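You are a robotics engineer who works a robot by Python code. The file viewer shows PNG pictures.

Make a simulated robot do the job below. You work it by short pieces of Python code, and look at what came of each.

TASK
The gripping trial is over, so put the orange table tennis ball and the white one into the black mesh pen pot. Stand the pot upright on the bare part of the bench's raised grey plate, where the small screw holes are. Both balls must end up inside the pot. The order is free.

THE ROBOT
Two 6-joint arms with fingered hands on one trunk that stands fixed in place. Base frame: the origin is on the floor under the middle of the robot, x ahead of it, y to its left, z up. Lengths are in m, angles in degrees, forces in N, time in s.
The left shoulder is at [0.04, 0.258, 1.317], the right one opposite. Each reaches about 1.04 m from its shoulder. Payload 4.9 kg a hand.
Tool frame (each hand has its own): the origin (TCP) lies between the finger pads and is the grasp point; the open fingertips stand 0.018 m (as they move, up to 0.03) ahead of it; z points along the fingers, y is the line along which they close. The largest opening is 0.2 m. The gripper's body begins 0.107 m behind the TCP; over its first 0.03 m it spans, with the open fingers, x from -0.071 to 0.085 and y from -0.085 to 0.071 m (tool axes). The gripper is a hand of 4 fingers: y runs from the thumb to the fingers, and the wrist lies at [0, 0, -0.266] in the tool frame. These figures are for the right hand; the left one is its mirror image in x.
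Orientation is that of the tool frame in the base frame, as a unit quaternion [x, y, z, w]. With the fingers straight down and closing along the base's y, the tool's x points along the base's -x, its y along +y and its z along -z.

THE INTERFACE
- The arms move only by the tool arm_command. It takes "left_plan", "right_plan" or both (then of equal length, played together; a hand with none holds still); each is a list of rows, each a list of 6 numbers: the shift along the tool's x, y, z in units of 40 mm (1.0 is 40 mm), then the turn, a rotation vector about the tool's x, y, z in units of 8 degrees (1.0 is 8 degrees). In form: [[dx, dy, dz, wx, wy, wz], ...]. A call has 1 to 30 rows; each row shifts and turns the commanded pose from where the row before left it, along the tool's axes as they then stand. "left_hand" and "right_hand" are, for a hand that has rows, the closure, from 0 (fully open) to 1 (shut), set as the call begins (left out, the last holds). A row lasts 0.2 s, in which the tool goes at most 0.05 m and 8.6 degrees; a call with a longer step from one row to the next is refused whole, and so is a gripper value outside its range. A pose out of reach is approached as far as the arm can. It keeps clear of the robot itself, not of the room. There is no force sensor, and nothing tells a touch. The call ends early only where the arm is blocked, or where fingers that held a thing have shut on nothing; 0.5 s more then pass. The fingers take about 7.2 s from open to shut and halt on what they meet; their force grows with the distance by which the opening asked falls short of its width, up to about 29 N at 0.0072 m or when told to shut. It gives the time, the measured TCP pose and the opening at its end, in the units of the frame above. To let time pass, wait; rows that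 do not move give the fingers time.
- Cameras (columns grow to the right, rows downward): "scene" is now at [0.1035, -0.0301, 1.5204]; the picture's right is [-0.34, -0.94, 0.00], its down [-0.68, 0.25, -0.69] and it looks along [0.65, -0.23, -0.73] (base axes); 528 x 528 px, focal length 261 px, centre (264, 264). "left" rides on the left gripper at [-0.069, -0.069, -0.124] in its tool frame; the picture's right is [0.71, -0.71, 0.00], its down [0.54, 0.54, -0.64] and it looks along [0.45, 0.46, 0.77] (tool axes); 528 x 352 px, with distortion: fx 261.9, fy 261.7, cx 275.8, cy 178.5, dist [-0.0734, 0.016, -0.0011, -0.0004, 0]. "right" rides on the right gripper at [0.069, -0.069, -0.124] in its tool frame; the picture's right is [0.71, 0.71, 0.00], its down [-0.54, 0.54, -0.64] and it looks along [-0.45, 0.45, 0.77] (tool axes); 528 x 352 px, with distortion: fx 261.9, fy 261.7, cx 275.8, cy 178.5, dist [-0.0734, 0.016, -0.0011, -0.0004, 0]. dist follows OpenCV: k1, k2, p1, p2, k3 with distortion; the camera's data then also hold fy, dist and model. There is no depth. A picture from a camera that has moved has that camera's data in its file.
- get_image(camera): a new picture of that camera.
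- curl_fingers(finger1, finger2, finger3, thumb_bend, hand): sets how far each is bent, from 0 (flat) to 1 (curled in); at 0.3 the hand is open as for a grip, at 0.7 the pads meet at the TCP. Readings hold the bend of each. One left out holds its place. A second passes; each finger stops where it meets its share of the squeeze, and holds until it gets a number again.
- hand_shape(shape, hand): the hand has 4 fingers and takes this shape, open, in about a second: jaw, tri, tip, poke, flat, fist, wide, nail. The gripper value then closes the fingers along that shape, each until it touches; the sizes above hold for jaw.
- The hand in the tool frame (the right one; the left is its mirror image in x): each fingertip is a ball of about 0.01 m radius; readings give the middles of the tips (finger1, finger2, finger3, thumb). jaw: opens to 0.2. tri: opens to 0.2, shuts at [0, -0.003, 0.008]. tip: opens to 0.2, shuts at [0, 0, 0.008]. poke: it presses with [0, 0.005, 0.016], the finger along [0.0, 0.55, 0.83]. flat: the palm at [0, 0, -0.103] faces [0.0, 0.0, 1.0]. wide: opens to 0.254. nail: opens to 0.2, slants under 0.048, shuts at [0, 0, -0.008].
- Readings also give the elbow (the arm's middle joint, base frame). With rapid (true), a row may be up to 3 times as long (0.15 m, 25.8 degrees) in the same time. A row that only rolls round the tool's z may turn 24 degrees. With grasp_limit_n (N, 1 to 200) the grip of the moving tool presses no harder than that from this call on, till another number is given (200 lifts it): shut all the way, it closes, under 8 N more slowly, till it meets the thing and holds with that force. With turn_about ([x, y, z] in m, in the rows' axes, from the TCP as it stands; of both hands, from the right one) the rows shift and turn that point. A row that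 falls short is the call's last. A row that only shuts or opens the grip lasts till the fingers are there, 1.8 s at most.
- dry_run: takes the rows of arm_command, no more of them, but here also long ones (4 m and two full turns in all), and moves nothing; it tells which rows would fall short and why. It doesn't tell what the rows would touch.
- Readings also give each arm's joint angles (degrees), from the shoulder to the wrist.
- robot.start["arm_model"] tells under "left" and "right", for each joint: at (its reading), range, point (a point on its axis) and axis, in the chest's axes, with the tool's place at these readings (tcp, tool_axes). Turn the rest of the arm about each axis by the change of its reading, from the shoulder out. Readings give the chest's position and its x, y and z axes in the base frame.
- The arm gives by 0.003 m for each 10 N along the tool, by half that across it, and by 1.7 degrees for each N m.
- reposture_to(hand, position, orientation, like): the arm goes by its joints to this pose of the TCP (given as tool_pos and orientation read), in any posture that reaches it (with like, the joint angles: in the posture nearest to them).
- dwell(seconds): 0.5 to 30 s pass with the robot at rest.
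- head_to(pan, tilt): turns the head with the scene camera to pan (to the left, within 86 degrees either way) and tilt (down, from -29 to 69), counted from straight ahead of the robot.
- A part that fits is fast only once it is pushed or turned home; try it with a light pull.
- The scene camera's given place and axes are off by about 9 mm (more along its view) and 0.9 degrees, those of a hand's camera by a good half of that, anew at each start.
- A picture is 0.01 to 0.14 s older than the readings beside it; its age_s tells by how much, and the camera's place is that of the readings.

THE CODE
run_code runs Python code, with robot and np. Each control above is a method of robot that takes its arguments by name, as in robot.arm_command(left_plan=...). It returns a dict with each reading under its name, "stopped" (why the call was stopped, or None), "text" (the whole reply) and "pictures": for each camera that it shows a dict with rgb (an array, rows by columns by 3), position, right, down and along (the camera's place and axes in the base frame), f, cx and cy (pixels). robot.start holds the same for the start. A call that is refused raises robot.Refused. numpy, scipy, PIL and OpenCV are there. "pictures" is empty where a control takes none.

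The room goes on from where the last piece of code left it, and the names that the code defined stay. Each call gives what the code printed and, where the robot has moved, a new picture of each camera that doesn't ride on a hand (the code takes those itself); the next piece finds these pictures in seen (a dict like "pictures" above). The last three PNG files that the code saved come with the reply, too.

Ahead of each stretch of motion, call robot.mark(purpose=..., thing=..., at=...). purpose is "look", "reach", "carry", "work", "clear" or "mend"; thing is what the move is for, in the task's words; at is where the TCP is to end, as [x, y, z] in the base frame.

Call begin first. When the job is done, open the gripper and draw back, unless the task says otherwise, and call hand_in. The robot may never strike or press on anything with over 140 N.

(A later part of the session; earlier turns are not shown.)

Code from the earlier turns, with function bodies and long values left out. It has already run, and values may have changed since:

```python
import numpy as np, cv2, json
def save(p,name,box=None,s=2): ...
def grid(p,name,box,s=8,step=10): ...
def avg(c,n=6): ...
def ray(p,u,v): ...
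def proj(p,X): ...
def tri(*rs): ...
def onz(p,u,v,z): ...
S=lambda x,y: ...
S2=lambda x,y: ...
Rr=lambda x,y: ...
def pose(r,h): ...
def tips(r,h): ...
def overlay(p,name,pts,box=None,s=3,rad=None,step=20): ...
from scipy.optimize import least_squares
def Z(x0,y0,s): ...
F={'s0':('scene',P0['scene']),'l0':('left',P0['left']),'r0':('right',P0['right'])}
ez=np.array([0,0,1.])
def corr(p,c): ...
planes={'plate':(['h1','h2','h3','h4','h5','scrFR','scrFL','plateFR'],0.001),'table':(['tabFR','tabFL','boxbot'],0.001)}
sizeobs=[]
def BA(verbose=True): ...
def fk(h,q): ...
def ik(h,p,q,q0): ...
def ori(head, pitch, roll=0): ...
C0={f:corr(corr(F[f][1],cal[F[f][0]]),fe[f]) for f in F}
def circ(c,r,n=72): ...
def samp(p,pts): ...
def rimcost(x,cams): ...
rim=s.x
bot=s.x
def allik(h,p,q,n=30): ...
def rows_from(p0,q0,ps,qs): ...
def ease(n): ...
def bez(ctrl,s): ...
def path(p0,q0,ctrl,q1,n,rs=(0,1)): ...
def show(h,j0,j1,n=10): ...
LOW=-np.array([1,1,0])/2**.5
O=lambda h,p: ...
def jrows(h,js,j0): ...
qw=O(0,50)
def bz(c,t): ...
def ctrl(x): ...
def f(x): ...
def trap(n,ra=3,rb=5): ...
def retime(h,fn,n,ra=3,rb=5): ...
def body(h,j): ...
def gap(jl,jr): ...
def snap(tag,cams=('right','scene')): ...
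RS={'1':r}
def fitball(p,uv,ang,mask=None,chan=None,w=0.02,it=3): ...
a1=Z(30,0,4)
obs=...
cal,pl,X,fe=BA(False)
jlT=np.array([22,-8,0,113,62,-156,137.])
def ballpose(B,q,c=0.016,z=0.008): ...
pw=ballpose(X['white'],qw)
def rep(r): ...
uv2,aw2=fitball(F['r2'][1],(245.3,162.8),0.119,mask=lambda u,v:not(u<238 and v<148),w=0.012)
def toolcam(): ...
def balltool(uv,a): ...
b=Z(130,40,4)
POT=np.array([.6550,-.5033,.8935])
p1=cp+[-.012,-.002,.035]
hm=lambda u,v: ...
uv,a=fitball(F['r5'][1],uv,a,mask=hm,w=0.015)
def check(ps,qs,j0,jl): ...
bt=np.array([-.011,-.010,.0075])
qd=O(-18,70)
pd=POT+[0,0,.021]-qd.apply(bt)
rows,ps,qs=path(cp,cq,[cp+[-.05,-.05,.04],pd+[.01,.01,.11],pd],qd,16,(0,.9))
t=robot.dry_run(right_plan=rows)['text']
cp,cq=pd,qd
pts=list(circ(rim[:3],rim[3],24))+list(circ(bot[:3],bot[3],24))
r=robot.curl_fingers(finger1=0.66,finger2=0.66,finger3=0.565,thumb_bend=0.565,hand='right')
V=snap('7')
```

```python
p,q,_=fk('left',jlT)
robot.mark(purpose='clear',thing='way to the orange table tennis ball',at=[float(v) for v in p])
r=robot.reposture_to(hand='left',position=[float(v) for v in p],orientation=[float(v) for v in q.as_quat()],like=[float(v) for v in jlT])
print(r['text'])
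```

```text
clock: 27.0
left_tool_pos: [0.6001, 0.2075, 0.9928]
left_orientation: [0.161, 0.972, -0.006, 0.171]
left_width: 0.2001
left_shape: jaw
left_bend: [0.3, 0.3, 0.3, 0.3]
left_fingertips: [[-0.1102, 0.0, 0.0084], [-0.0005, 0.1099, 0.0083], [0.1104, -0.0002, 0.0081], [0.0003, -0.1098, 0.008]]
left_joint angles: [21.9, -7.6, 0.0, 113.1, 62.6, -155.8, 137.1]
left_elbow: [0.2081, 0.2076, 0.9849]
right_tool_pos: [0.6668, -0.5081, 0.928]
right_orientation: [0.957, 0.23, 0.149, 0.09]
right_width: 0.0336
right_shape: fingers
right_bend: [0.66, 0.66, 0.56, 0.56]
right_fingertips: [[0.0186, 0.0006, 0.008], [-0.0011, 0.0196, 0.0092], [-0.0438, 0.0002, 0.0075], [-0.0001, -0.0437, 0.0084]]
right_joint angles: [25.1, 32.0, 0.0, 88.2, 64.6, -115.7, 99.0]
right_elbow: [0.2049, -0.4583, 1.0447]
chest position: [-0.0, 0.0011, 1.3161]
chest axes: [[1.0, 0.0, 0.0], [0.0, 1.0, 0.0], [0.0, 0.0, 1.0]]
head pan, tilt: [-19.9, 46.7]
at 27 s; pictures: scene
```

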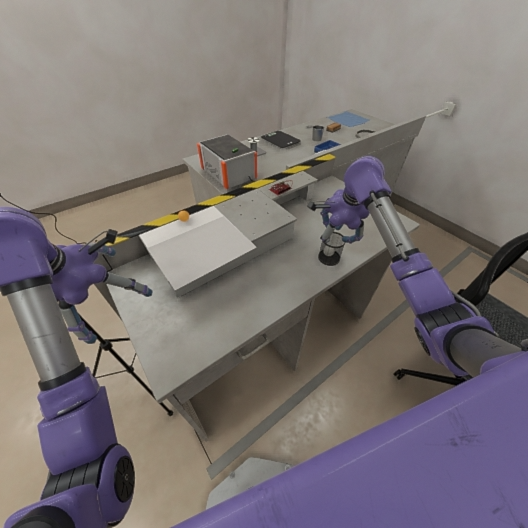

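```python
V=snap('8',('scene',))
och=np.array([1,0,-1.])
uvs,as_=fitball(F['s8'][1],(183.3,215.6),0.0195,chan=och,w=0.008)
cl1=corr(F['l1'][1],cal['left']);u0=proj(cl1,X['orange'])[0];print(u0)
uvl,al=fitball(F['l1'][1],tuple(u0),np.arcsin(.02/np.linalg.norm(X['orange']-cl1['position'])),mask=lambda u,v:u>131,chan=och,w=0.02)
obs+=[('s8','orange',uvs,.3),('l1','orange',uvl,.5)];sizeobs.append(('l1','orange',al,0.001))
obs+=[('r2','white',uv2,.3),('r2','h2',b(401,798),.3),('r2','h3',b(134,908),.3)];sizeobs.append(('r2','white',aw2,0.0006))
for k in ['r3','r4','r5','s6','s7','s1']:F.pop(k)
cal,pl,X,fe=BA(False);print(X['orange'],X['white'],pl,cal['right'])
qo=O(14,43);po=ballpose(X['orange'],qo,.0185,.0075);pho=po+qo.apply(LOW*.002-ez*.045)
rows,ps,qs=path(cp,cq,[cp+[0.01,0.01,.09],[.80,-.25,1.03],pho+[-.06,-.03,.05],pho],qo,19,(0.05,.9))
print(robot.dry_run(right_plan=rows+rows_from(pho,qo,[po],[qo]))['text']);check(list(ps)+[po],qs+[qo],r['right_joint angles'],r['left_joint angles'])
print(ps)
```

```text
ball [183.119  215.4677] 0.01930592104016521 dist 1.0360159666925568 n 72 med res 0.11173156755769836
[138.8186  11.5156]
ball [139.7619  11.5493] 0.05465980836048004 dist 0.3660818260218148 n 31 med res 0.0696589041980242
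[ 0.9376 -0.0311  0.9177] [ 0.9431 -0.2641  0.9165] [0.8961 0.7963] [ 0.0009  0.0052 -0.0028  0.0021 -0.0004 -0.004 ]
max step 0.04687126108306375 4.026387168801427
every row is in reach
right fingertips at the last pose, as now bent (base frame): [[0.956, -0.013, 0.941], [0.964, -0.039, 0.941], [0.937, -0.063, 0.909], [0.922, -0.003, 0.909]]
ik err 5.1589528377597226e-12 gap 0.10345343990425818 end [ 59.9 -14.1   0.   27.6   7.2 -48.   55.2]
[[ 0.6666 -0.5056  0.9304]
 [ 0.6689 -0.502   0.9411]
 [ 0.6748 -0.4917  0.9556]
 [ 0.6845 -0.4732  0.9703]
 [ 0.6976 -0.4473  0.9831]
 [ 0.713  -0.4154  0.9936]
 [ 0.7302 -0.3788  1.0018]
 [ 0.7486 -0.3389  1.0077]
 [ 0.7677 -0.297   1.0113]
 [ 0.7869 -0.2542  1.0128]
 [ 0.8059 -0.2121  1.0123]
 [ 0.8244 -0.1719  1.0098]
 [ 0.8421 -0.135   1.0053]
 [ 0.8589 -0.1026  0.9991]
 [ 0.8747 -0.0762  0.9913]
 [ 0.8889 -0.0568  0.9825]
 [ 0.9006 -0.0448  0.9741]
 [ 0.9085 -0.0392  0.9678]
 [ 0.9113 -0.0377  0.9656]]
at 27 s; pictures: scene
```

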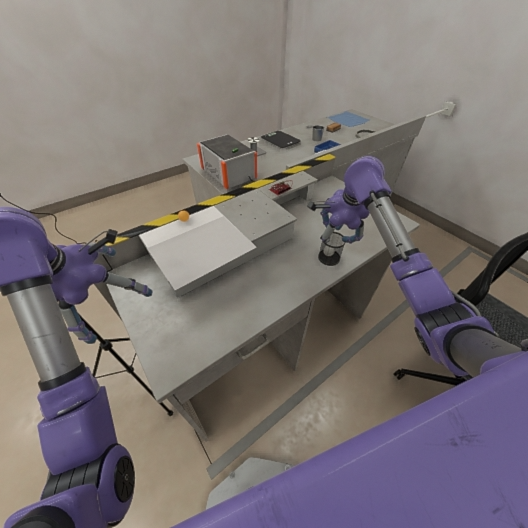

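```python
robot.mark(purpose='reach',thing='orange table tennis ball',at=[float(v) for v in po])
r=robot.arm_command(right_plan=rows);cp,cq=pho,qo;rep(r);RS['9']=r
V=snap('9',('right',));overlay(V['right'],'r.png',[X['orange']],(100,0,400,270),4,.02)
c=V['right'];uv9,a9=fitball(F['r9'][1],tuple(proj(c,X['orange'])[0]),np.arcsin(.02/np.linalg.norm(X['orange']-c['position'])),mask=lambda u,v:u>236,chan=och,w=0.025)
TC=toolcam();bt9=balltool(uv9,a9);p,q=pose(r,'right')
print(bt9,q.inv().apply(X['orange']-p),cq.inv().apply(X['orange']-cp),'white grasp ref',balltool(uv2,aw2),balltool((247.7,164.67),.1188))
```

```text
None
31.1
tool_pos: [0.9125, -0.0369, 0.9672]
orientation: [0.798, 0.452, 0.384, 0.106]
width: 0.0334
bend: [0.66, 0.66, 0.56, 0.56]
fingertips: [[0.0204, -0.0008, 0.0087], [-0.0011, 0.0196, 0.0092], [-0.0438, 0.0002, 0.0075], [-0.0001, -0.0437, 0.0084]]
joint angles: [49.0, -15.6, 0.0, 50.8, 10.2, -63.0, 57.1]
err [0.0012 0.0008 0.0016] [0.0181 0.0493 0.0686]
ball [251.517  129.9379] 0.09571779174003617 dist 0.209266970780254 n 51 med res 0.10920253488950901
[-0.0127 -0.01    0.0548] [-0.0135 -0.0128  0.0526] [-0.0117 -0.0117  0.0525] white grasp ref [-0.0116 -0.0116  0.0081] [-0.0109 -0.0104  0.0074]
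at 31 s; pictures: scene, r.png
```

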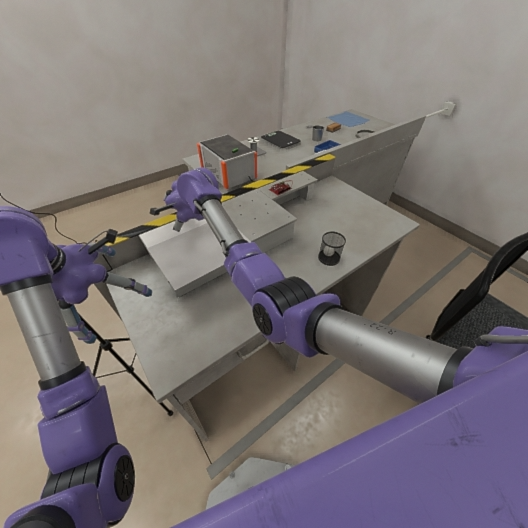

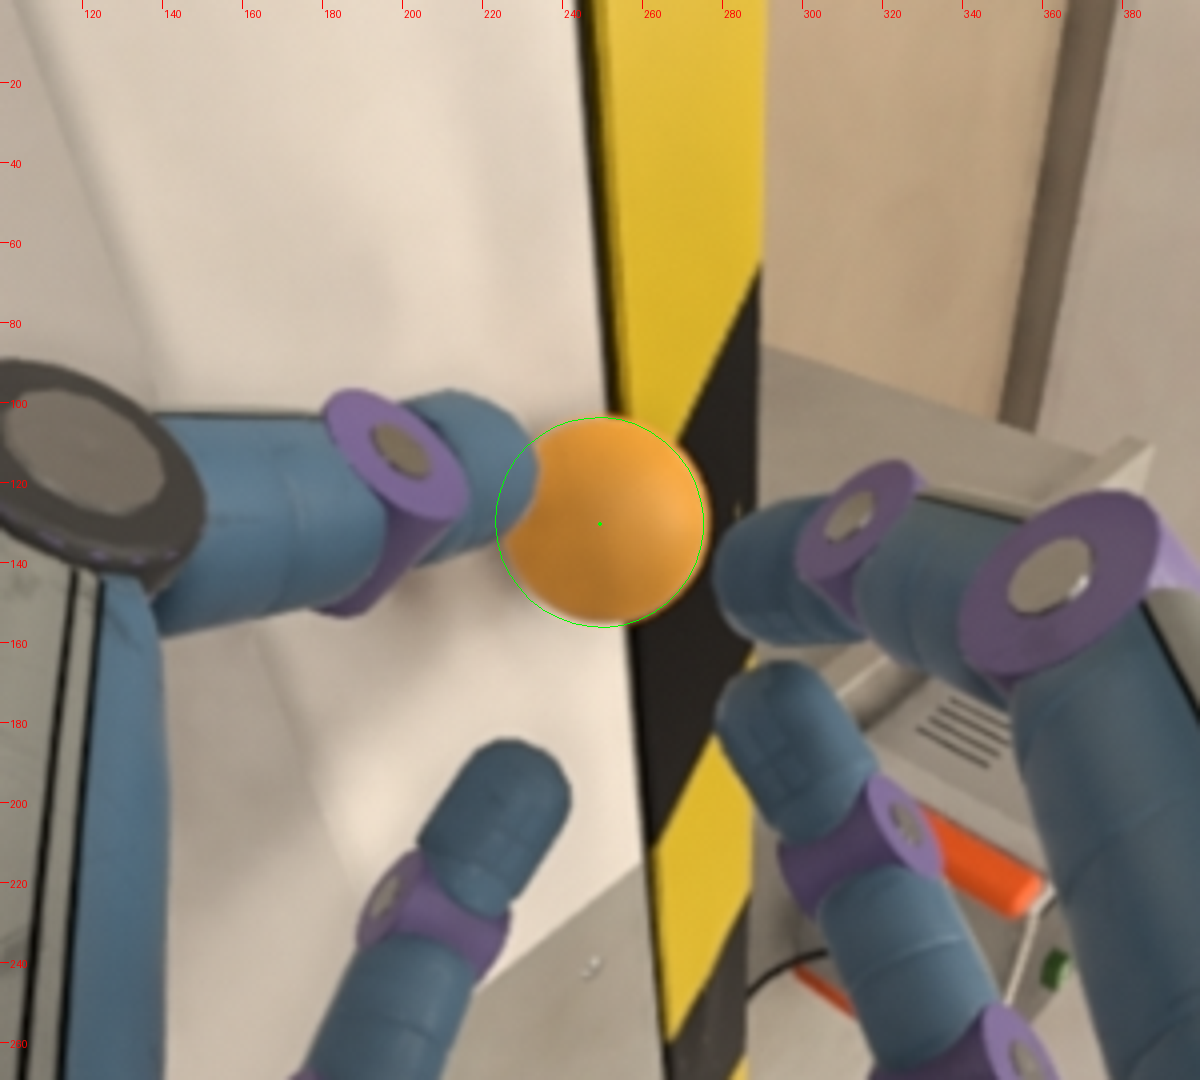

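```python
m9=lambda u,v:not(u<238 and v<137)
for ch in [None,och,np.array([0,0,-1.]),np.array([1,-1,0.])]:
    mk=m9 if ch is None or ch[0]==1 else (lambda u,v:m9(u,v) and u<252)
    u_,a_=fitball(F['r9'][1],uv9,a9,mask=mk,chan=ch,w=0.012);print('   ',balltool(u_,a_))
uv9,a9=fitball(F['r9'][1],uv9,a9,mask=m9,w=0.012)
obs+=[('r9','orange',uv9,.3),('r9','scrBL',Z(100,0,4)(591,967),.6),('r1','scrBL',a1(997,25),.7),('r0','scrBL',Rr(588,997),.5),('r9','green',Z(100,0,4)(1055,970),1)];sizeobs.append(('r9','orange',a9,0.0007))
planes['plate'][0].append('scrBL')
cal,pl,X,fe=BA(False);TC=toolcam();print(X['orange'],X['white'],pl,cal['right'],fe['r9'])
c=corr(corr(F['r9'][1],cal['right']),fe['r9']);L=np.linalg.norm(X['orange']-c['position']);print(L,balltool(uv9,np.arcsin(.02/L)),cq.inv().apply(X['orange']-cp))
print('white ref',balltool(uv2,aw2),qw.inv().apply(X['white']-pw))
```

```text
ball [251.4476 130.0032] 0.09594356642198125 dist 0.20877602975051068 n 57 med res 0.08969701906841551
    [-0.0126 -0.0101  0.0543]
ball [251.4328 129.9679] 0.09594081499444083 dist 0.20878199872710823 n 56 med res 0.10743600974430752
    [-0.0126 -0.0101  0.0543]
ball [251.1393 130.123 ] 0.09477089348407679 dist 0.211351492759708 n 22 med res 0.0913877802731465
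    [-0.0138 -0.0095  0.0565]
ball [251.3983 129.9542] 0.09641409665388832 dist 0.2077602749530175 n 57 med res 0.16101949053807943
    [-0.0122 -0.0105  0.0535]
ball [251.4476 130.0032] 0.09594356642198125 dist 0.20877602975051068 n 57 med res 0.08969701906841551
[ 0.9383 -0.0311  0.9179] [ 0.9429 -0.2639  0.917 ] [0.8965 0.7962] [ 0.0014  0.0051 -0.0027  0.002  -0.     -0.0047] [-0.0002 -0.0006 -0.0002 -0.0004  0.0001 -0.0003]
0.20803366110621505 [-0.0122 -0.0105  0.0529] [-0.0113 -0.0111  0.0529]
white ref [-0.0116 -0.0118  0.0074] [-0.0112 -0.0112  0.0065]
at 31 s; pictures: none, as the robot has not moved
```

```python
po=cp+cq.apply([.0012,.0022,.0457])
rows,_,_=path(cp,cq,[po],cq,6)
robot.mark(purpose='reach',thing='orange table tennis ball',at=[float(v) for v in po])
r=robot.arm_command(right_plan=rows);cp=po;rep(r)
V=snap('a',('right',));overlay(V['right'],'r.png',[X['orange']],(130,40,410,280),4,.02)
uva,aa=fitball(F['ra'][1],(242,164.5),.1185,mask=lambda u,v:not(u<238 and v<148),w=0.025);bt=balltool(uva,aa)
print(bt,np.linalg.norm(np.array(r['right_fingertips'])-bt,axis=1));print(tips(r,'right'))
```

```text
max step 0.011442164349457716 0.0
None
32.8
tool_pos: [0.9458, -0.0291, 0.9381]
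orientation: [0.798, 0.452, 0.384, 0.107]
width: 0.0328
bend: [0.66, 0.66, 0.56, 0.56]
fingertips: [[0.0204, -0.0008, 0.0087], [-0.0011, 0.0196, 0.0092], [-0.0438, 0.0002, 0.0075], [-0.0001, -0.0437, 0.0084]]
joint angles: [60.1, -14.2, 0.0, 27.1, 7.0, -47.7, 55.3]
err [0.0004 0.0008 0.0019] [-0.0734 -0.0025  0.0246]
ball [242.4623 163.0062] 0.118415449214362 dist 0.1692922455581523 n 61 med res 0.08589063011746952
[-0.0127 -0.0135  0.0074] [0.0355 0.0351 0.0339 0.0328]
[[ 0.9575 -0.0107  0.9423]
 [ 0.9645 -0.0395  0.9414]
 [ 0.9383 -0.0631  0.9105]
 [ 0.9238 -0.0029  0.9097]]
at 33 s; pictures: scene, r.png
```

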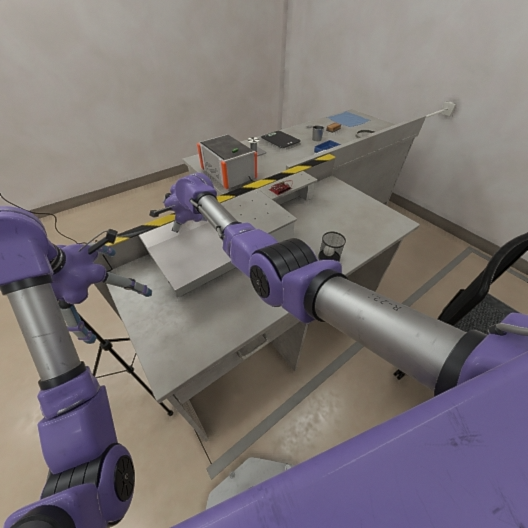

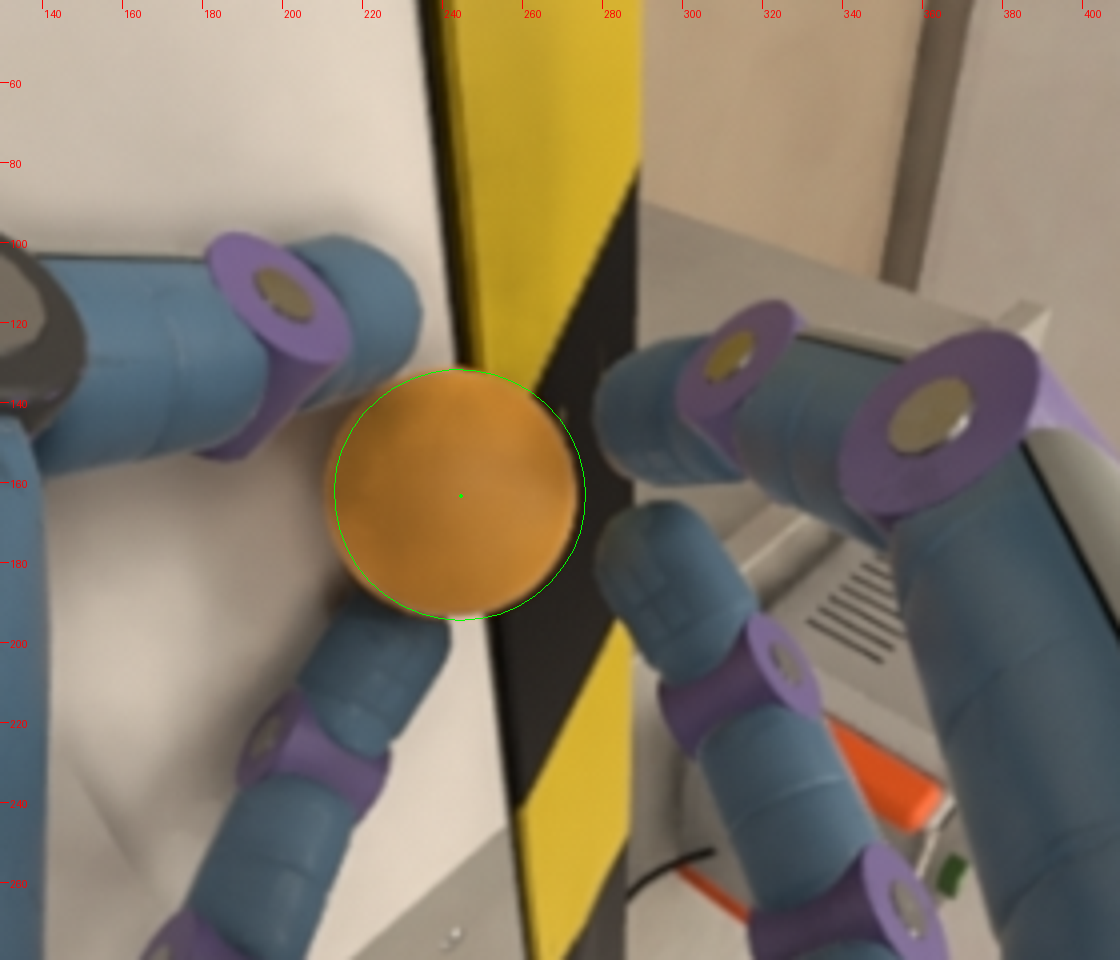

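```python
r=robot.curl_fingers(finger1=0.681,finger2=0.681,hand='right')
print(r['right_fingertips'])
r=robot.curl_fingers(finger1=0.686,finger2=0.686,finger3=0.594,thumb_bend=0.592,hand='right')
r=robot.dwell(seconds=0.6);rep(r)
V=snap('b',('right',));overlay(V['right'],'r.png',[X['orange']],(130,40,410,280),4,0.02)
uv,a=fitball(F['rb'][1],uva,aa,mask=lambda u,v:not(u<242 and v<150) and u<270,w=0.02);bt=balltool(uv,a);print(bt,np.linalg.norm(np.array(r['right_fingertips'])-bt,axis=1))
```

```text
[[0.015, 0.0002, 0.0083], [-0.0005, 0.0158, 0.0081], [-0.0438, 0.0002, 0.0075], [-0.0001, -0.0437, 0.0084]]
None
35.9
tool_pos: [0.946, -0.0304, 0.9377]
orientation: [0.798, 0.452, 0.385, 0.108]
width: 0.0249
bend: [0.68, 0.68, 0.58, 0.58]
fingertips: [[0.015, 0.0002, 0.0083], [0.0, 0.0147, 0.008], [-0.0393, -0.0005, 0.0079], [0.0, -0.0374, 0.0077]]
joint angles: [60.1, -14.2, 0.0, 27.0, 6.8, -47.6, 55.3]
err [ 0.0006 -0.0005  0.0015] [-0.113  -0.1456 -0.0072]
ball [245.8668 164.8126] 0.11864002998519255 dist 0.16897328289735503 n 46 med res 0.06275621335011705
[-0.0118 -0.0113  0.0067] [0.0292 0.0286 0.0296 0.0287]
at 36 s; pictures: scene, r.png
```

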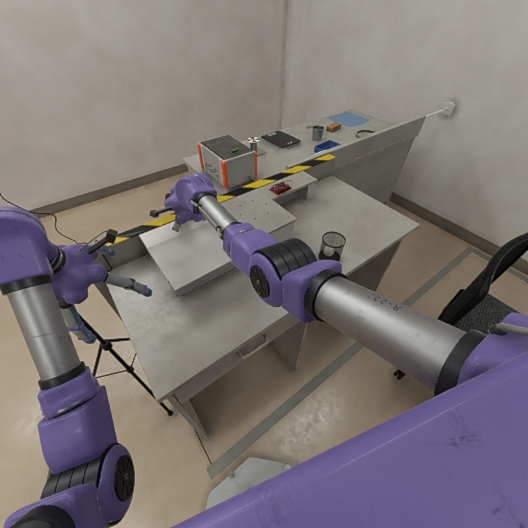

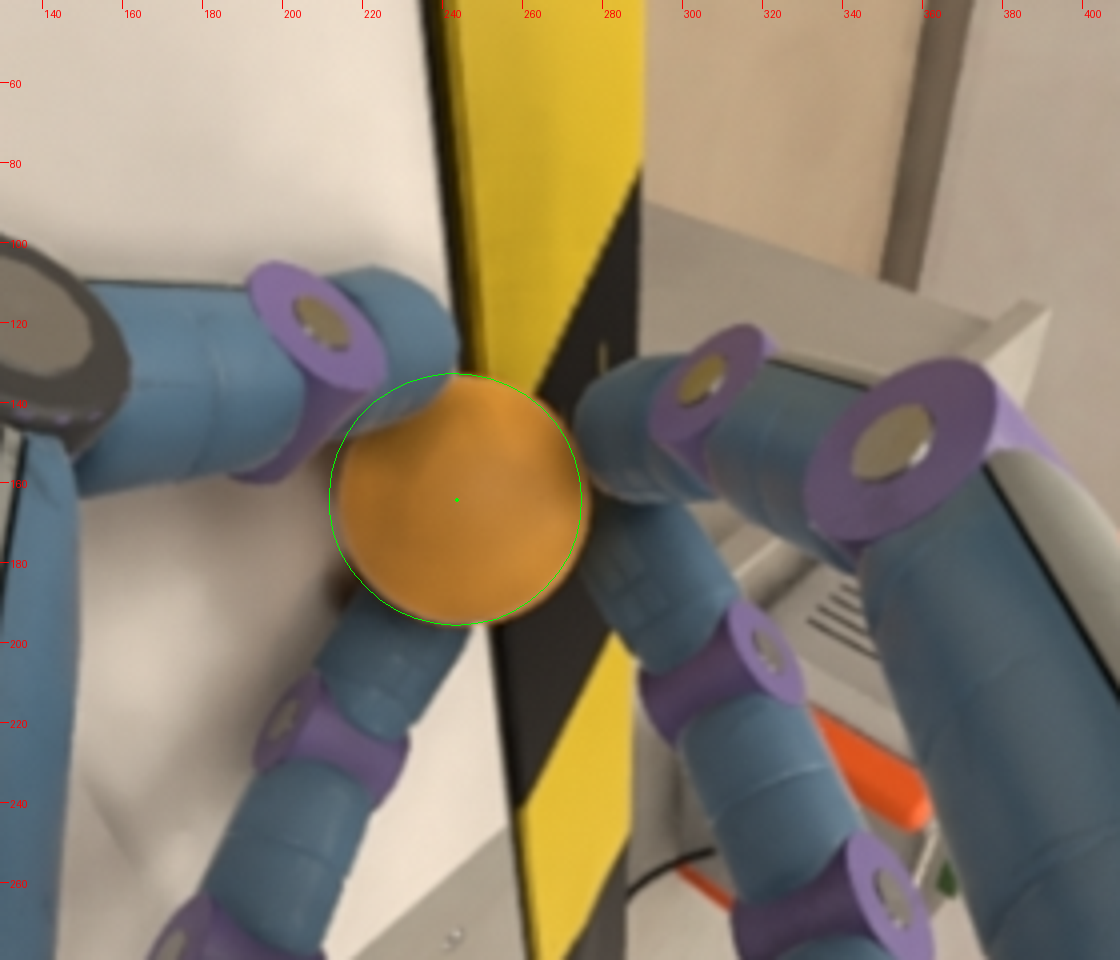

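```python
c7=corr(F['r7'][1],cal['right']);cs=corr(F['s0'][1],cal['scene']);cr=corr(F['r0'][1],cal['right'])
k=Z(100,0,4)
rp=[k(*x) for x in[(520,376),(580,370),(650,382),(705,410),(742,450),(762,492),(742,642),(714,682),(676,717),(632,743),(586,760),(470,759),(430,747),(388,723),(352,685),(328,640)]]
def f(x):
    return np.r_[[(np.linalg.norm(onz(c7,u,v,x[2])[:2]-x[:2])-x[3])/.0005 for u,v in rp],(proj(cs,x[:3])[0]-proj(C0['s0'],rim[:3])[0])/.3,(proj(cr,x[:3])[0]-proj(C0['r0'],rim[:3])[0])/.3,(x[3]-.0392)/.0004]
rim2=least_squares(f,rim).x;print(rim,rim2)
POT=np.r_[rim2[:2],rim2[2]+.0025];HC=(X['h1']+X['h4']+X['h2']+X['h5'])/4;print(POT,HC,pl)
for pit in [62,63,64,65,66]:
    q=O(-2.5,pit);p=HC+[-.004,0,POT[2]-pl[1]-.028]-q.apply(ez*.008);print(pit,ik('right',p,q,[65,3,0,30,25,-83,70]))
qd=O(-18,64);pd=POT+[0,0,.022]-qd.apply(bt)
rows,ps,qs=path(cp,cq,[cp+[-.02,-.005,.09],[.80,-.22,1.03],pd+[.01,.02,.12],pd],qd,23,(0.05,.9))
t=robot.dry_run(right_plan=rows)['text'];print(t);print(check(ps,qs,r['right_joint angles'],r['left_joint angles']));print(ps)
```

```text
[ 0.6552 -0.5029  0.8915  0.0392] [ 0.6551 -0.5032  0.8915  0.0397]
[ 0.6551 -0.5032  0.894 ] [ 0.9163 -0.2963  0.8966] [0.8965 0.7962]
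62 (array([ 62.7403,   2.7276,   0.    ,  36.793 ,  25.7247, -84.9336,  69.8965]), np.float64(3.9410517561598517e-13))
63 (array([ 64.2871,   2.7074,   0.    ,  34.212 ,  25.6568, -84.8888,  69.8293]), np.float64(4.743779457695788e-13))
64 (array([ 66.0054,   2.6865,   0.    ,  31.2842,  25.4964, -84.6213,  69.6757]), np.float64(1.4482936787733283e-12))
65 (array([ 67.9806,   2.6644,   0.    ,  27.8444,  25.2029, -84.0304,  69.3971]), np.float64(1.82909538593266e-12))
66 (array([ 70.4061,   2.6405,   0.    ,  23.5176,  24.6862, -82.8883,  68.9082]), np.float64(7.151909081498814e-13))
max step 0.04203118648023454 3.0527577551762417
every row is in reach
right fingertips at the last pose, as now bent (base frame): [[0.682, -0.5, 0.927], [0.676, -0.521, 0.927], [0.638, -0.526, 0.91], [0.655, -0.475, 0.912]]
ik err 1.4443864307766864e-11 gap 0.1157454922580364 end [  20.4   33.9    0.    93.3   60.2 -107.3   97.6]
True
[[ 0.9448 -0.0301  0.9389]
 [ 0.9423 -0.0316  0.947 ]
 [ 0.9369 -0.0364  0.959 ]
 [ 0.9277 -0.0469  0.9723]
 [ 0.915  -0.0633  0.9848]
 [ 0.8996 -0.085   0.9954]
 [ 0.8822 -0.1112  1.0041]
 [ 0.8633 -0.1409  1.0109]
 [ 0.8434 -0.1736  1.0161]
 [ 0.823  -0.2083  1.0197]
 [ 0.8023 -0.2444  1.0216]
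 [ 0.7819 -0.2811  1.0219]
 [ 0.762  -0.3177  1.0204]
 [ 0.7431 -0.3533  1.0171]
 [ 0.7255 -0.3872  1.0118]
 [ 0.7096 -0.4185  1.0042]
 [ 0.6957 -0.4462  0.9943]
 [ 0.6843 -0.4694  0.9819]
 [ 0.6758 -0.4869  0.9675]
 [ 0.6704 -0.4981  0.9527]
 [ 0.6677 -0.5038  0.9401]
 [ 0.6666 -0.506   0.932 ]
 [ 0.6664 -0.5065  0.9292]]
at 36 s; pictures: scene
```

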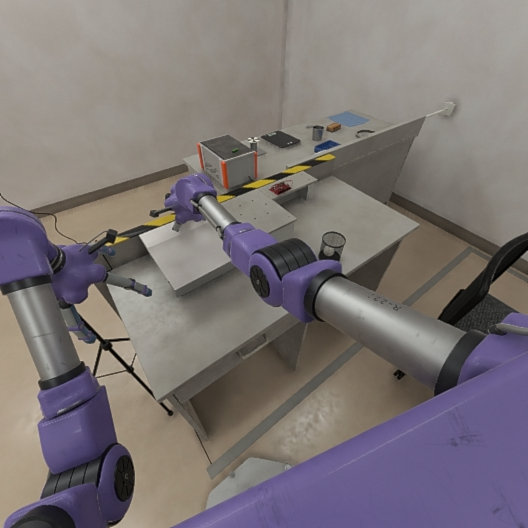

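```python
qd=O(-18,65);pd=POT+[0,0,.022]-qd.apply(bt)
rows,ps,qs=path(cp,cq,[cp+[-.02,-.005,.09],[.80,-.22,1.03],pd+[.01,.02,.12],pd],qd,23,(0.05,.9))
assert check(ps,qs,r['right_joint angles'],r['left_joint angles'])
robot.mark(purpose='carry',thing='orange table tennis ball',at=[float(v) for v in pd])
r=robot.arm_command(right_plan=rows);cp,cq=pd,qd;rep(r)
V=snap('c');pts=list(circ(rim2[:3],rim2[3],24))
overlay(V['right'],'r.png',pts,(100,0,400,270),4)
uv,a=fitball(F['rc'][1],uv,a,mask=hm,w=0.02);bt=balltool(uv,a);p,q=pose(r,'right');print(bt,p+q.apply(bt)-POT);print(tips(r,'right')-POT)
```

```text
max step 0.042030027459750395 3.0964176641002674
ik err 1.866295467350714e-11 gap 0.11574549591858155 end [  21.2   33.6    0.    92.4   60.9 -108.8   97.8]
None
40.9
tool_pos: [0.6663, -0.5059, 0.9294]
orientation: [0.949, 0.228, 0.186, 0.112]
width: 0.0264
bend: [0.68, 0.68, 0.58, 0.59]
fingertips: [[0.015, 0.0002, 0.0083], [-0.0001, 0.0144, 0.0079], [-0.0394, -0.0016, 0.0088], [-0.0005, -0.0388, 0.0092]]
joint angles: [21.0, 33.5, 0.0, 92.6, 60.8, -108.5, 97.7]
err [-0.0003  0.0007  0.0005] [ 0.1505 -0.1355  0.0599]
ball [244.0909 161.6182] 0.12157138030988522 dist 0.16491834150500506 n 43 med res 0.30101181875578165
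[-0.0094 -0.0147  0.0045] [-0.0004  0.005   0.0241]
[[ 0.0271  0.0032  0.0325]
 [ 0.02   -0.0163  0.0325]
 [-0.0184 -0.0211  0.0151]
 [-0.0006  0.0297  0.0154]]
at 41 s; pictures: scene, r.png
```

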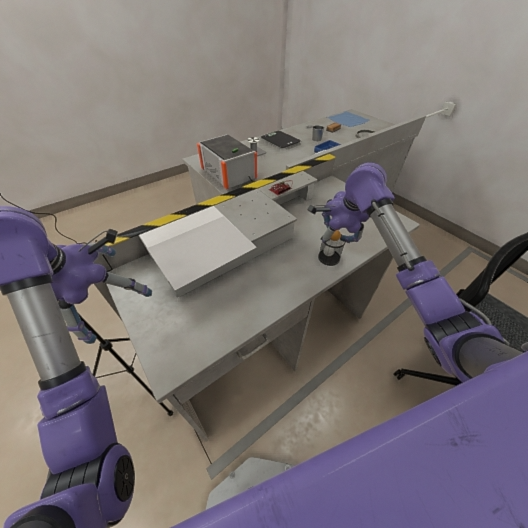

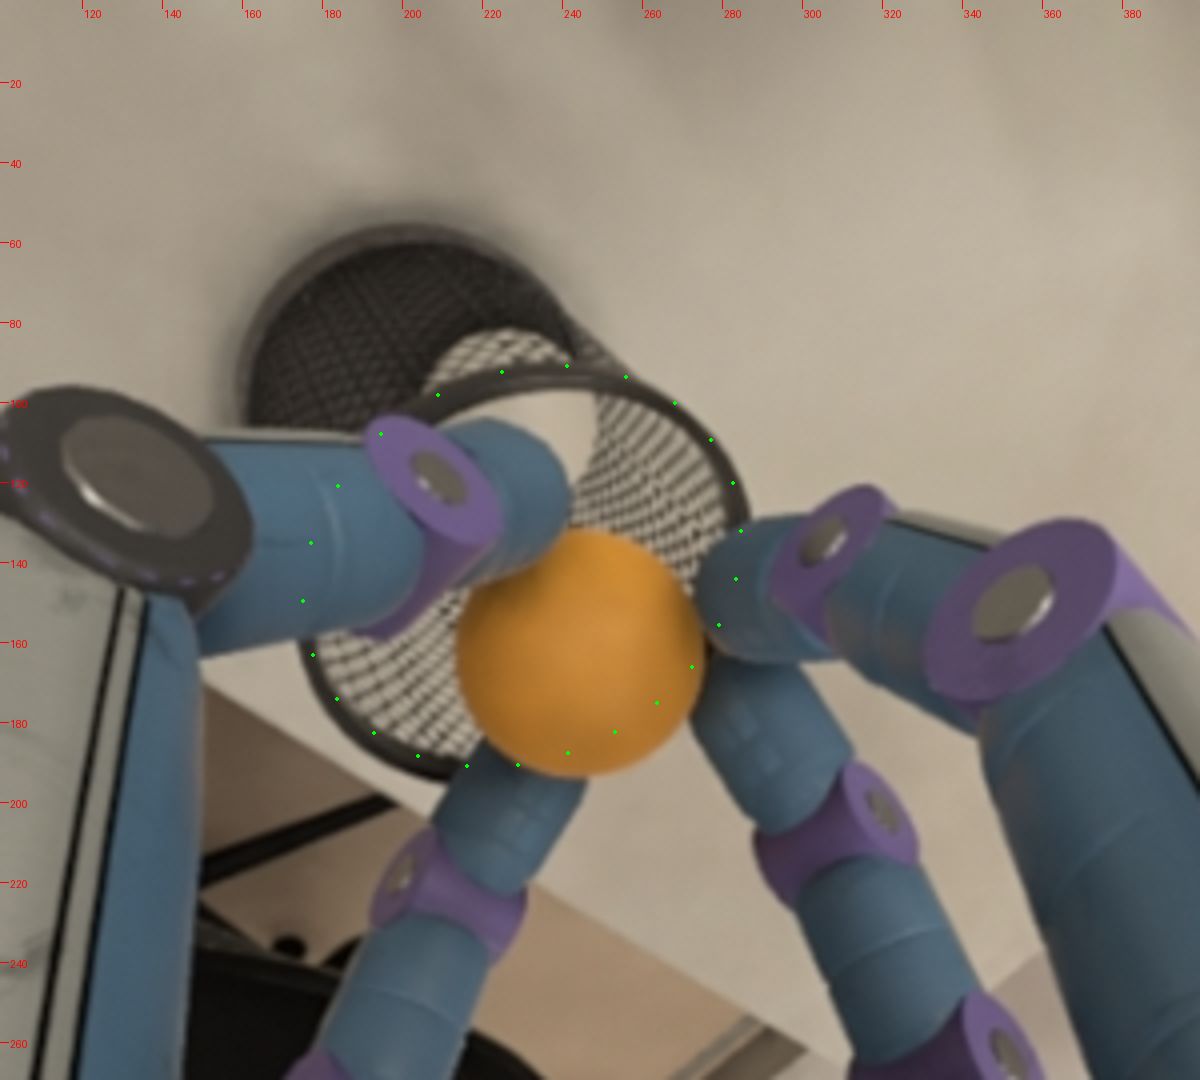

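```python
robot.mark(purpose='clear',thing='orange table tennis ball',at=[float(v) for v in pd])
r=robot.curl_fingers(finger1=0.55,finger2=0.55,finger3=0.56,thumb_bend=0.56,hand='right');rep(r)
V=snap('d')
overlay(V['right'],'r.png',pts,(100,0,400,270),4)
overlay(V['scene'],'s.png',[],(280,190,380,290),8)
```

```text
None
42.2
tool_pos: [0.6665, -0.5057, 0.9297]
orientation: [0.949, 0.229, 0.186, 0.113]
width: 0.0345
bend: [0.66, 0.67, 0.56, 0.55]
fingertips: [[0.02, -0.0003, 0.0079], [-0.0006, 0.0184, 0.0084], [-0.0441, -0.0001, 0.0083], [0.0003, -0.0443, 0.0084]]
joint angles: [21.0, 33.5, 0.0, 92.6, 60.8, -108.5, 97.7]
err [-0.0001  0.0009  0.0008] [ 0.0205 -0.1486  0.1475]
at 43 s; pictures: scene, r.png, s.png
```

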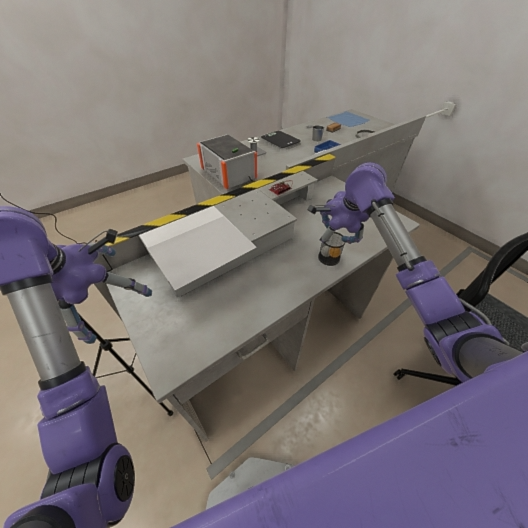

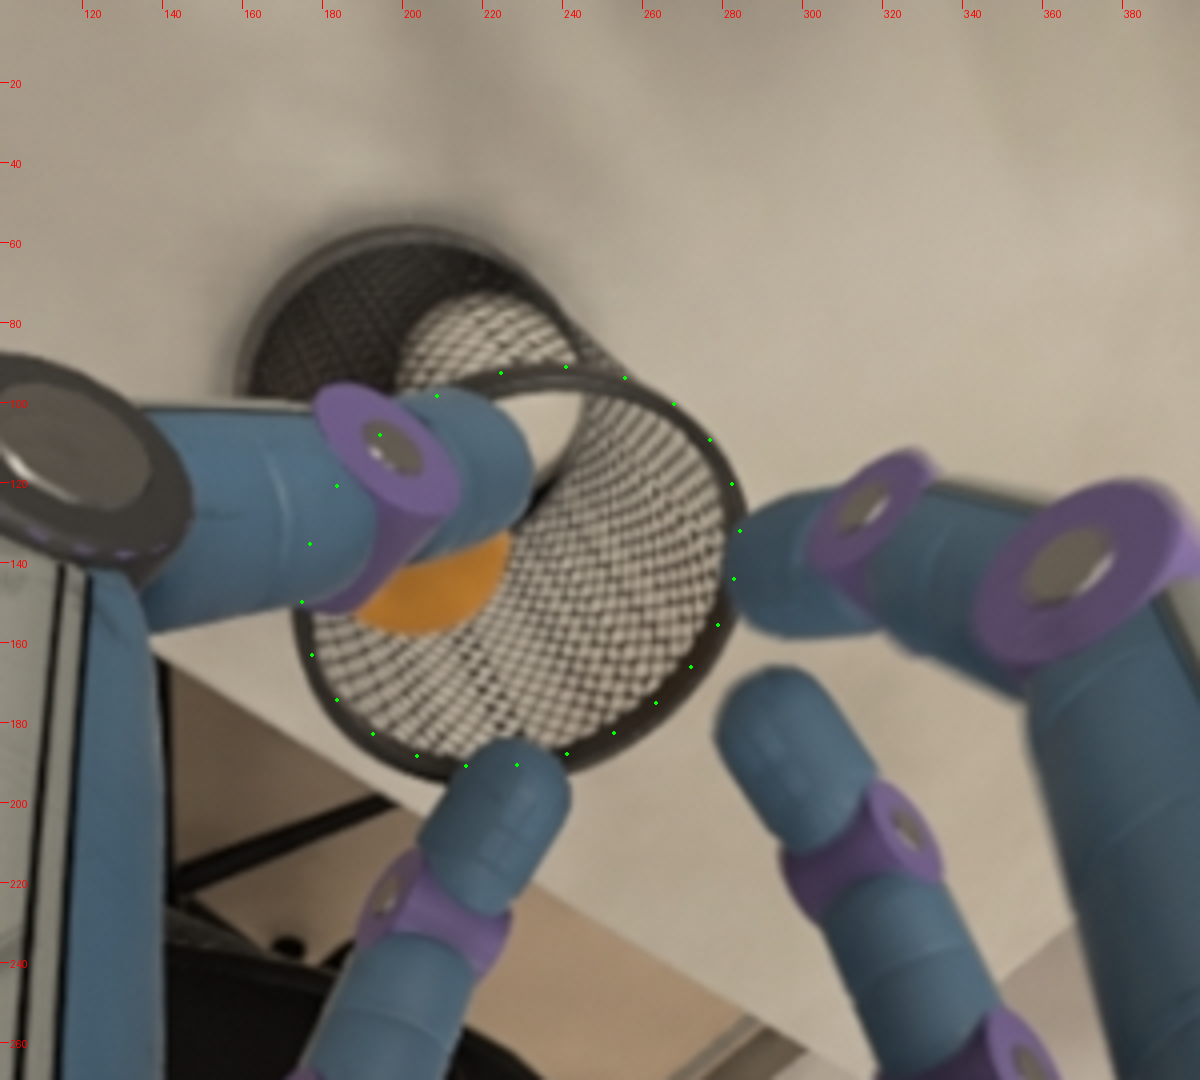

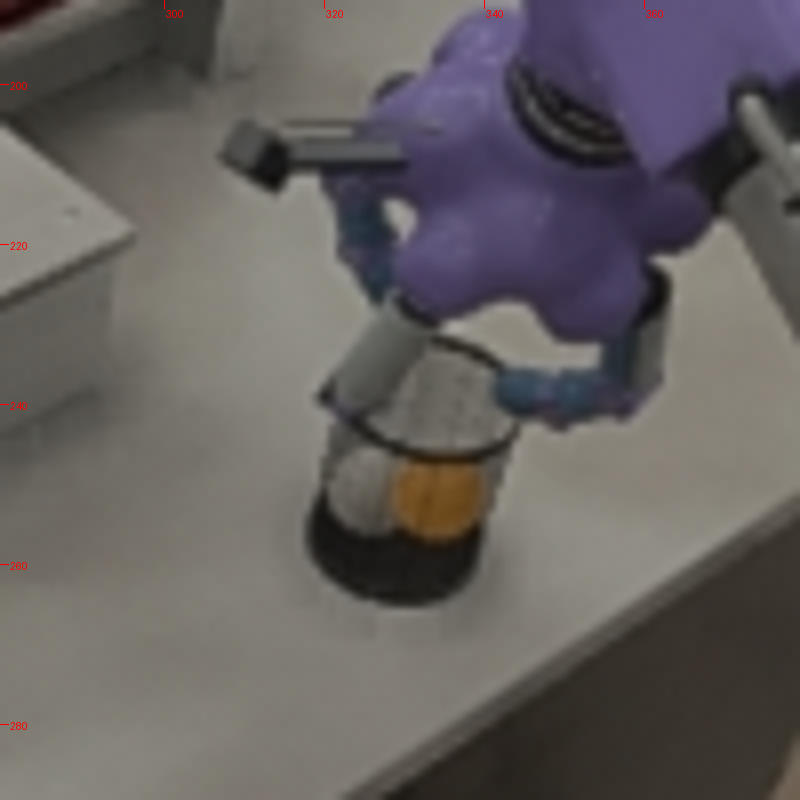

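```python
pg=POT+[0,-.0005,-.029]-qd.apply(ez*.008)
robot.mark(purpose='reach',thing='black mesh pen pot',at=[float(v) for v in pg])
p1=np.r_[pg[:2],cp[2]+.003]
rows,_,_=path(cp,cq,[p1],cq,14)
r=robot.arm_command(right_plan=rows,right_hand=0.475,grasp_limit_n=8);cp=p1;rep(r);print(r['right_shape'])
d=tips(r,'right')-POT;print(np.linalg.norm(d[:,:2],axis=1),d[:,2])
V=snap('e',('right',));overlay(V['right'],'r.png',pts,(100,0,400,270),4)
```

```text
max step 0.0017297502309967993 0.0
None
46.2
tool_pos: [0.6532, -0.5028, 0.9322]
orientation: [0.949, 0.228, 0.186, 0.113]
width: 0.1058
bend: [0.49, 0.49, 0.49, 0.49]
fingertips: [[0.0621, 0.0, 0.0087], [0.0002, 0.0612, 0.0078], [-0.0634, 0.0, 0.0084], [-0.0006, -0.0622, 0.0081]]
joint angles: [18.8, 35.2, 0.0, 95.7, 62.7, -109.2, 99.9]
err [ 0.0014 -0.0001  0.0003] [ 0.0417 -0.1616  0.0387]
jaw
[0.0603 0.0595 0.0595 0.0581] [0.0491 0.0495 0.0115 0.0121]
at 46 s; pictures: scene, r.png
```

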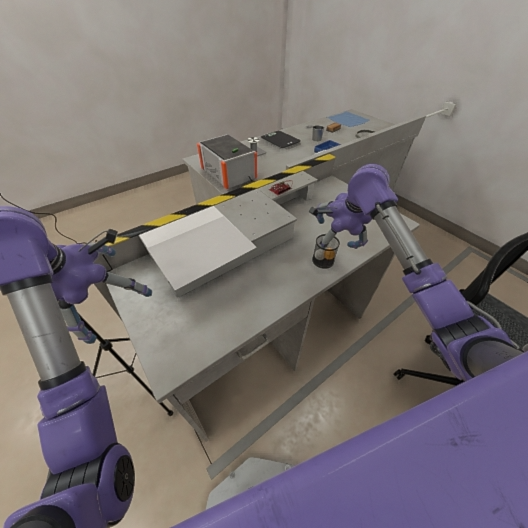

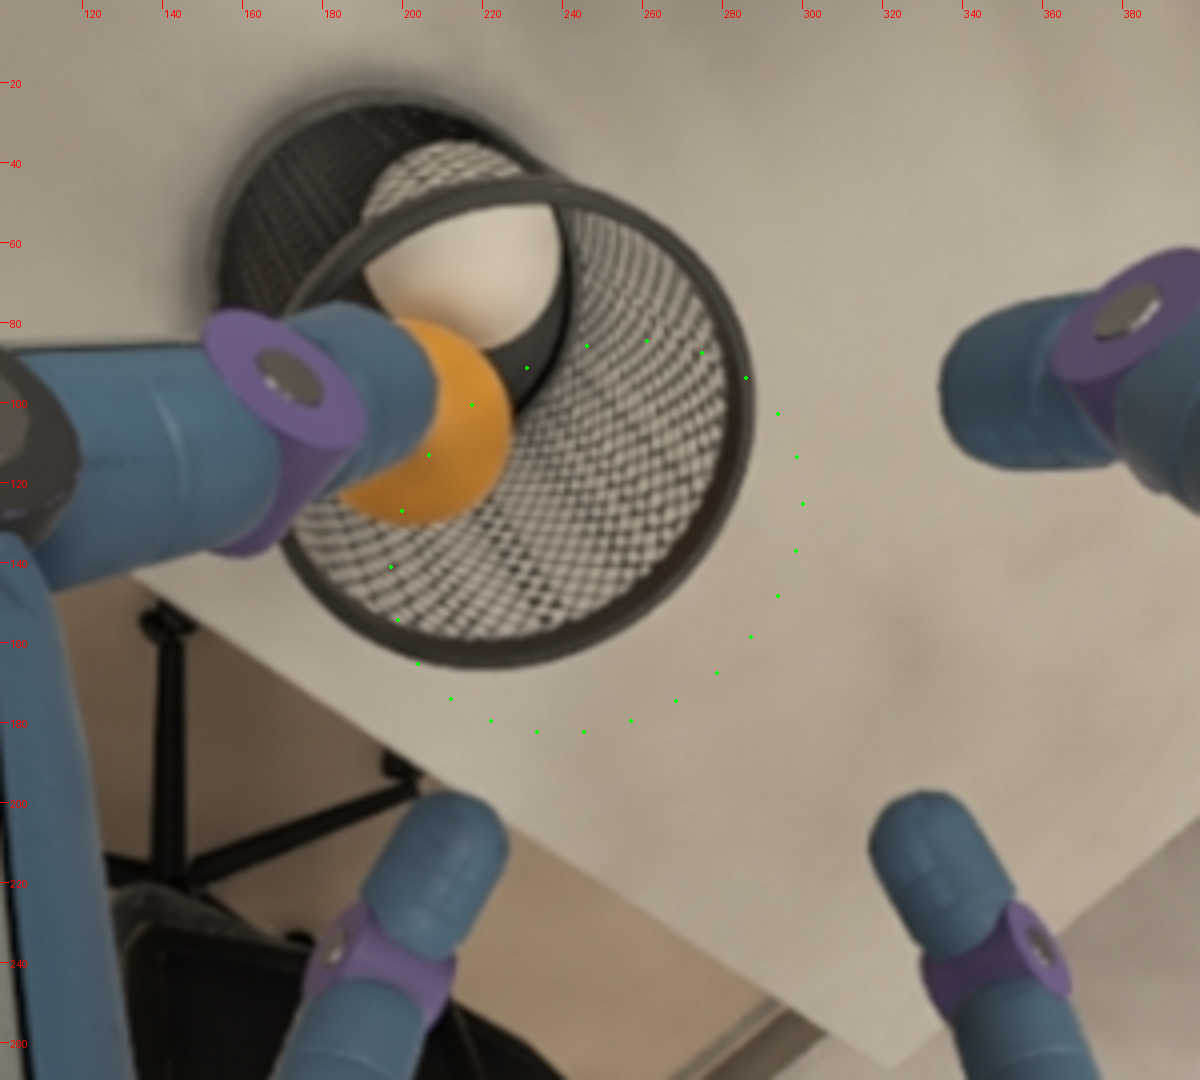

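```python
V=snap('f');ce=V['right'];cs=V['scene']
print(np.abs(F['rf'][1]['rgb'].astype(float)-F['re'][1]['rgb']).mean())
def circ3(c,n,r,N=72):
    n=np.array(n,float);n/=np.linalg.norm(n);a=np.cross([0,1,0],n);a/=np.linalg.norm(a);b=np.cross(n,a);t=np.linspace(0,2*np.pi,N,endpoint=False)[:,None]
    return np.array(c)+r*(a*np.cos(t)+b*np.sin(t))
def cdist(cam,uvs,c,n,rad):
    n=np.array(n,float);n/=np.linalg.norm(n);out=[]
    for u,v in uvs:
        o,d=ray(cam,u,v);x=o+d*((c-o)@n)/(d@n);out.append(np.linalg.norm(x-c)-rad)
    return np.array(out)
rp=[k(*x) for x in[(305,298),(355,250),(420,212),(480,194),(540,189),(600,203),(660,237),(705,285),(733,345),(740,410),(727,475),(695,540),(640,600),(570,640),(490,654),(410,643),(345,608),(300,555)]]
s=least_squares(lambda x:cdist(ce,rp,x[:3],[x[3],x[4],1],.0397)*1e3,[.65,-.475,.8915,0,0]);print(s.x,np.abs(s.fun).mean())
s=least_squares(lambda x:cdist(ce,rp,x[:3],[0,0,1],.0397)*1e3,[.65,-.475,.8915]);print(s.x,np.abs(s.fun).mean());rim3=s.x
pts=list(circ(rim3,.0397,24))+list(circ([*rim3[:2],.7985],.041,24))
overlay(ce,'r.png',pts,(100,0,400,270),4)
overlay(cs,'s.png',pts+list(tips(r,'right')),(290,205,375,280),12)
d=tips(r,'right')-rim3;print(np.linalg.norm(d[:,:2],axis=1),d[:,2])
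```

```text
2.841673123278237
[ 0.6488 -0.4756  0.8913 -0.0074  0.0125] 0.17442442231516606
[ 0.6488 -0.4754  0.8918] 0.1944956505244416
[0.0592 0.0875 0.0736 0.0307] [0.0512 0.0517 0.0136 0.0142]
at 46 s; pictures: r.png, s.png
```

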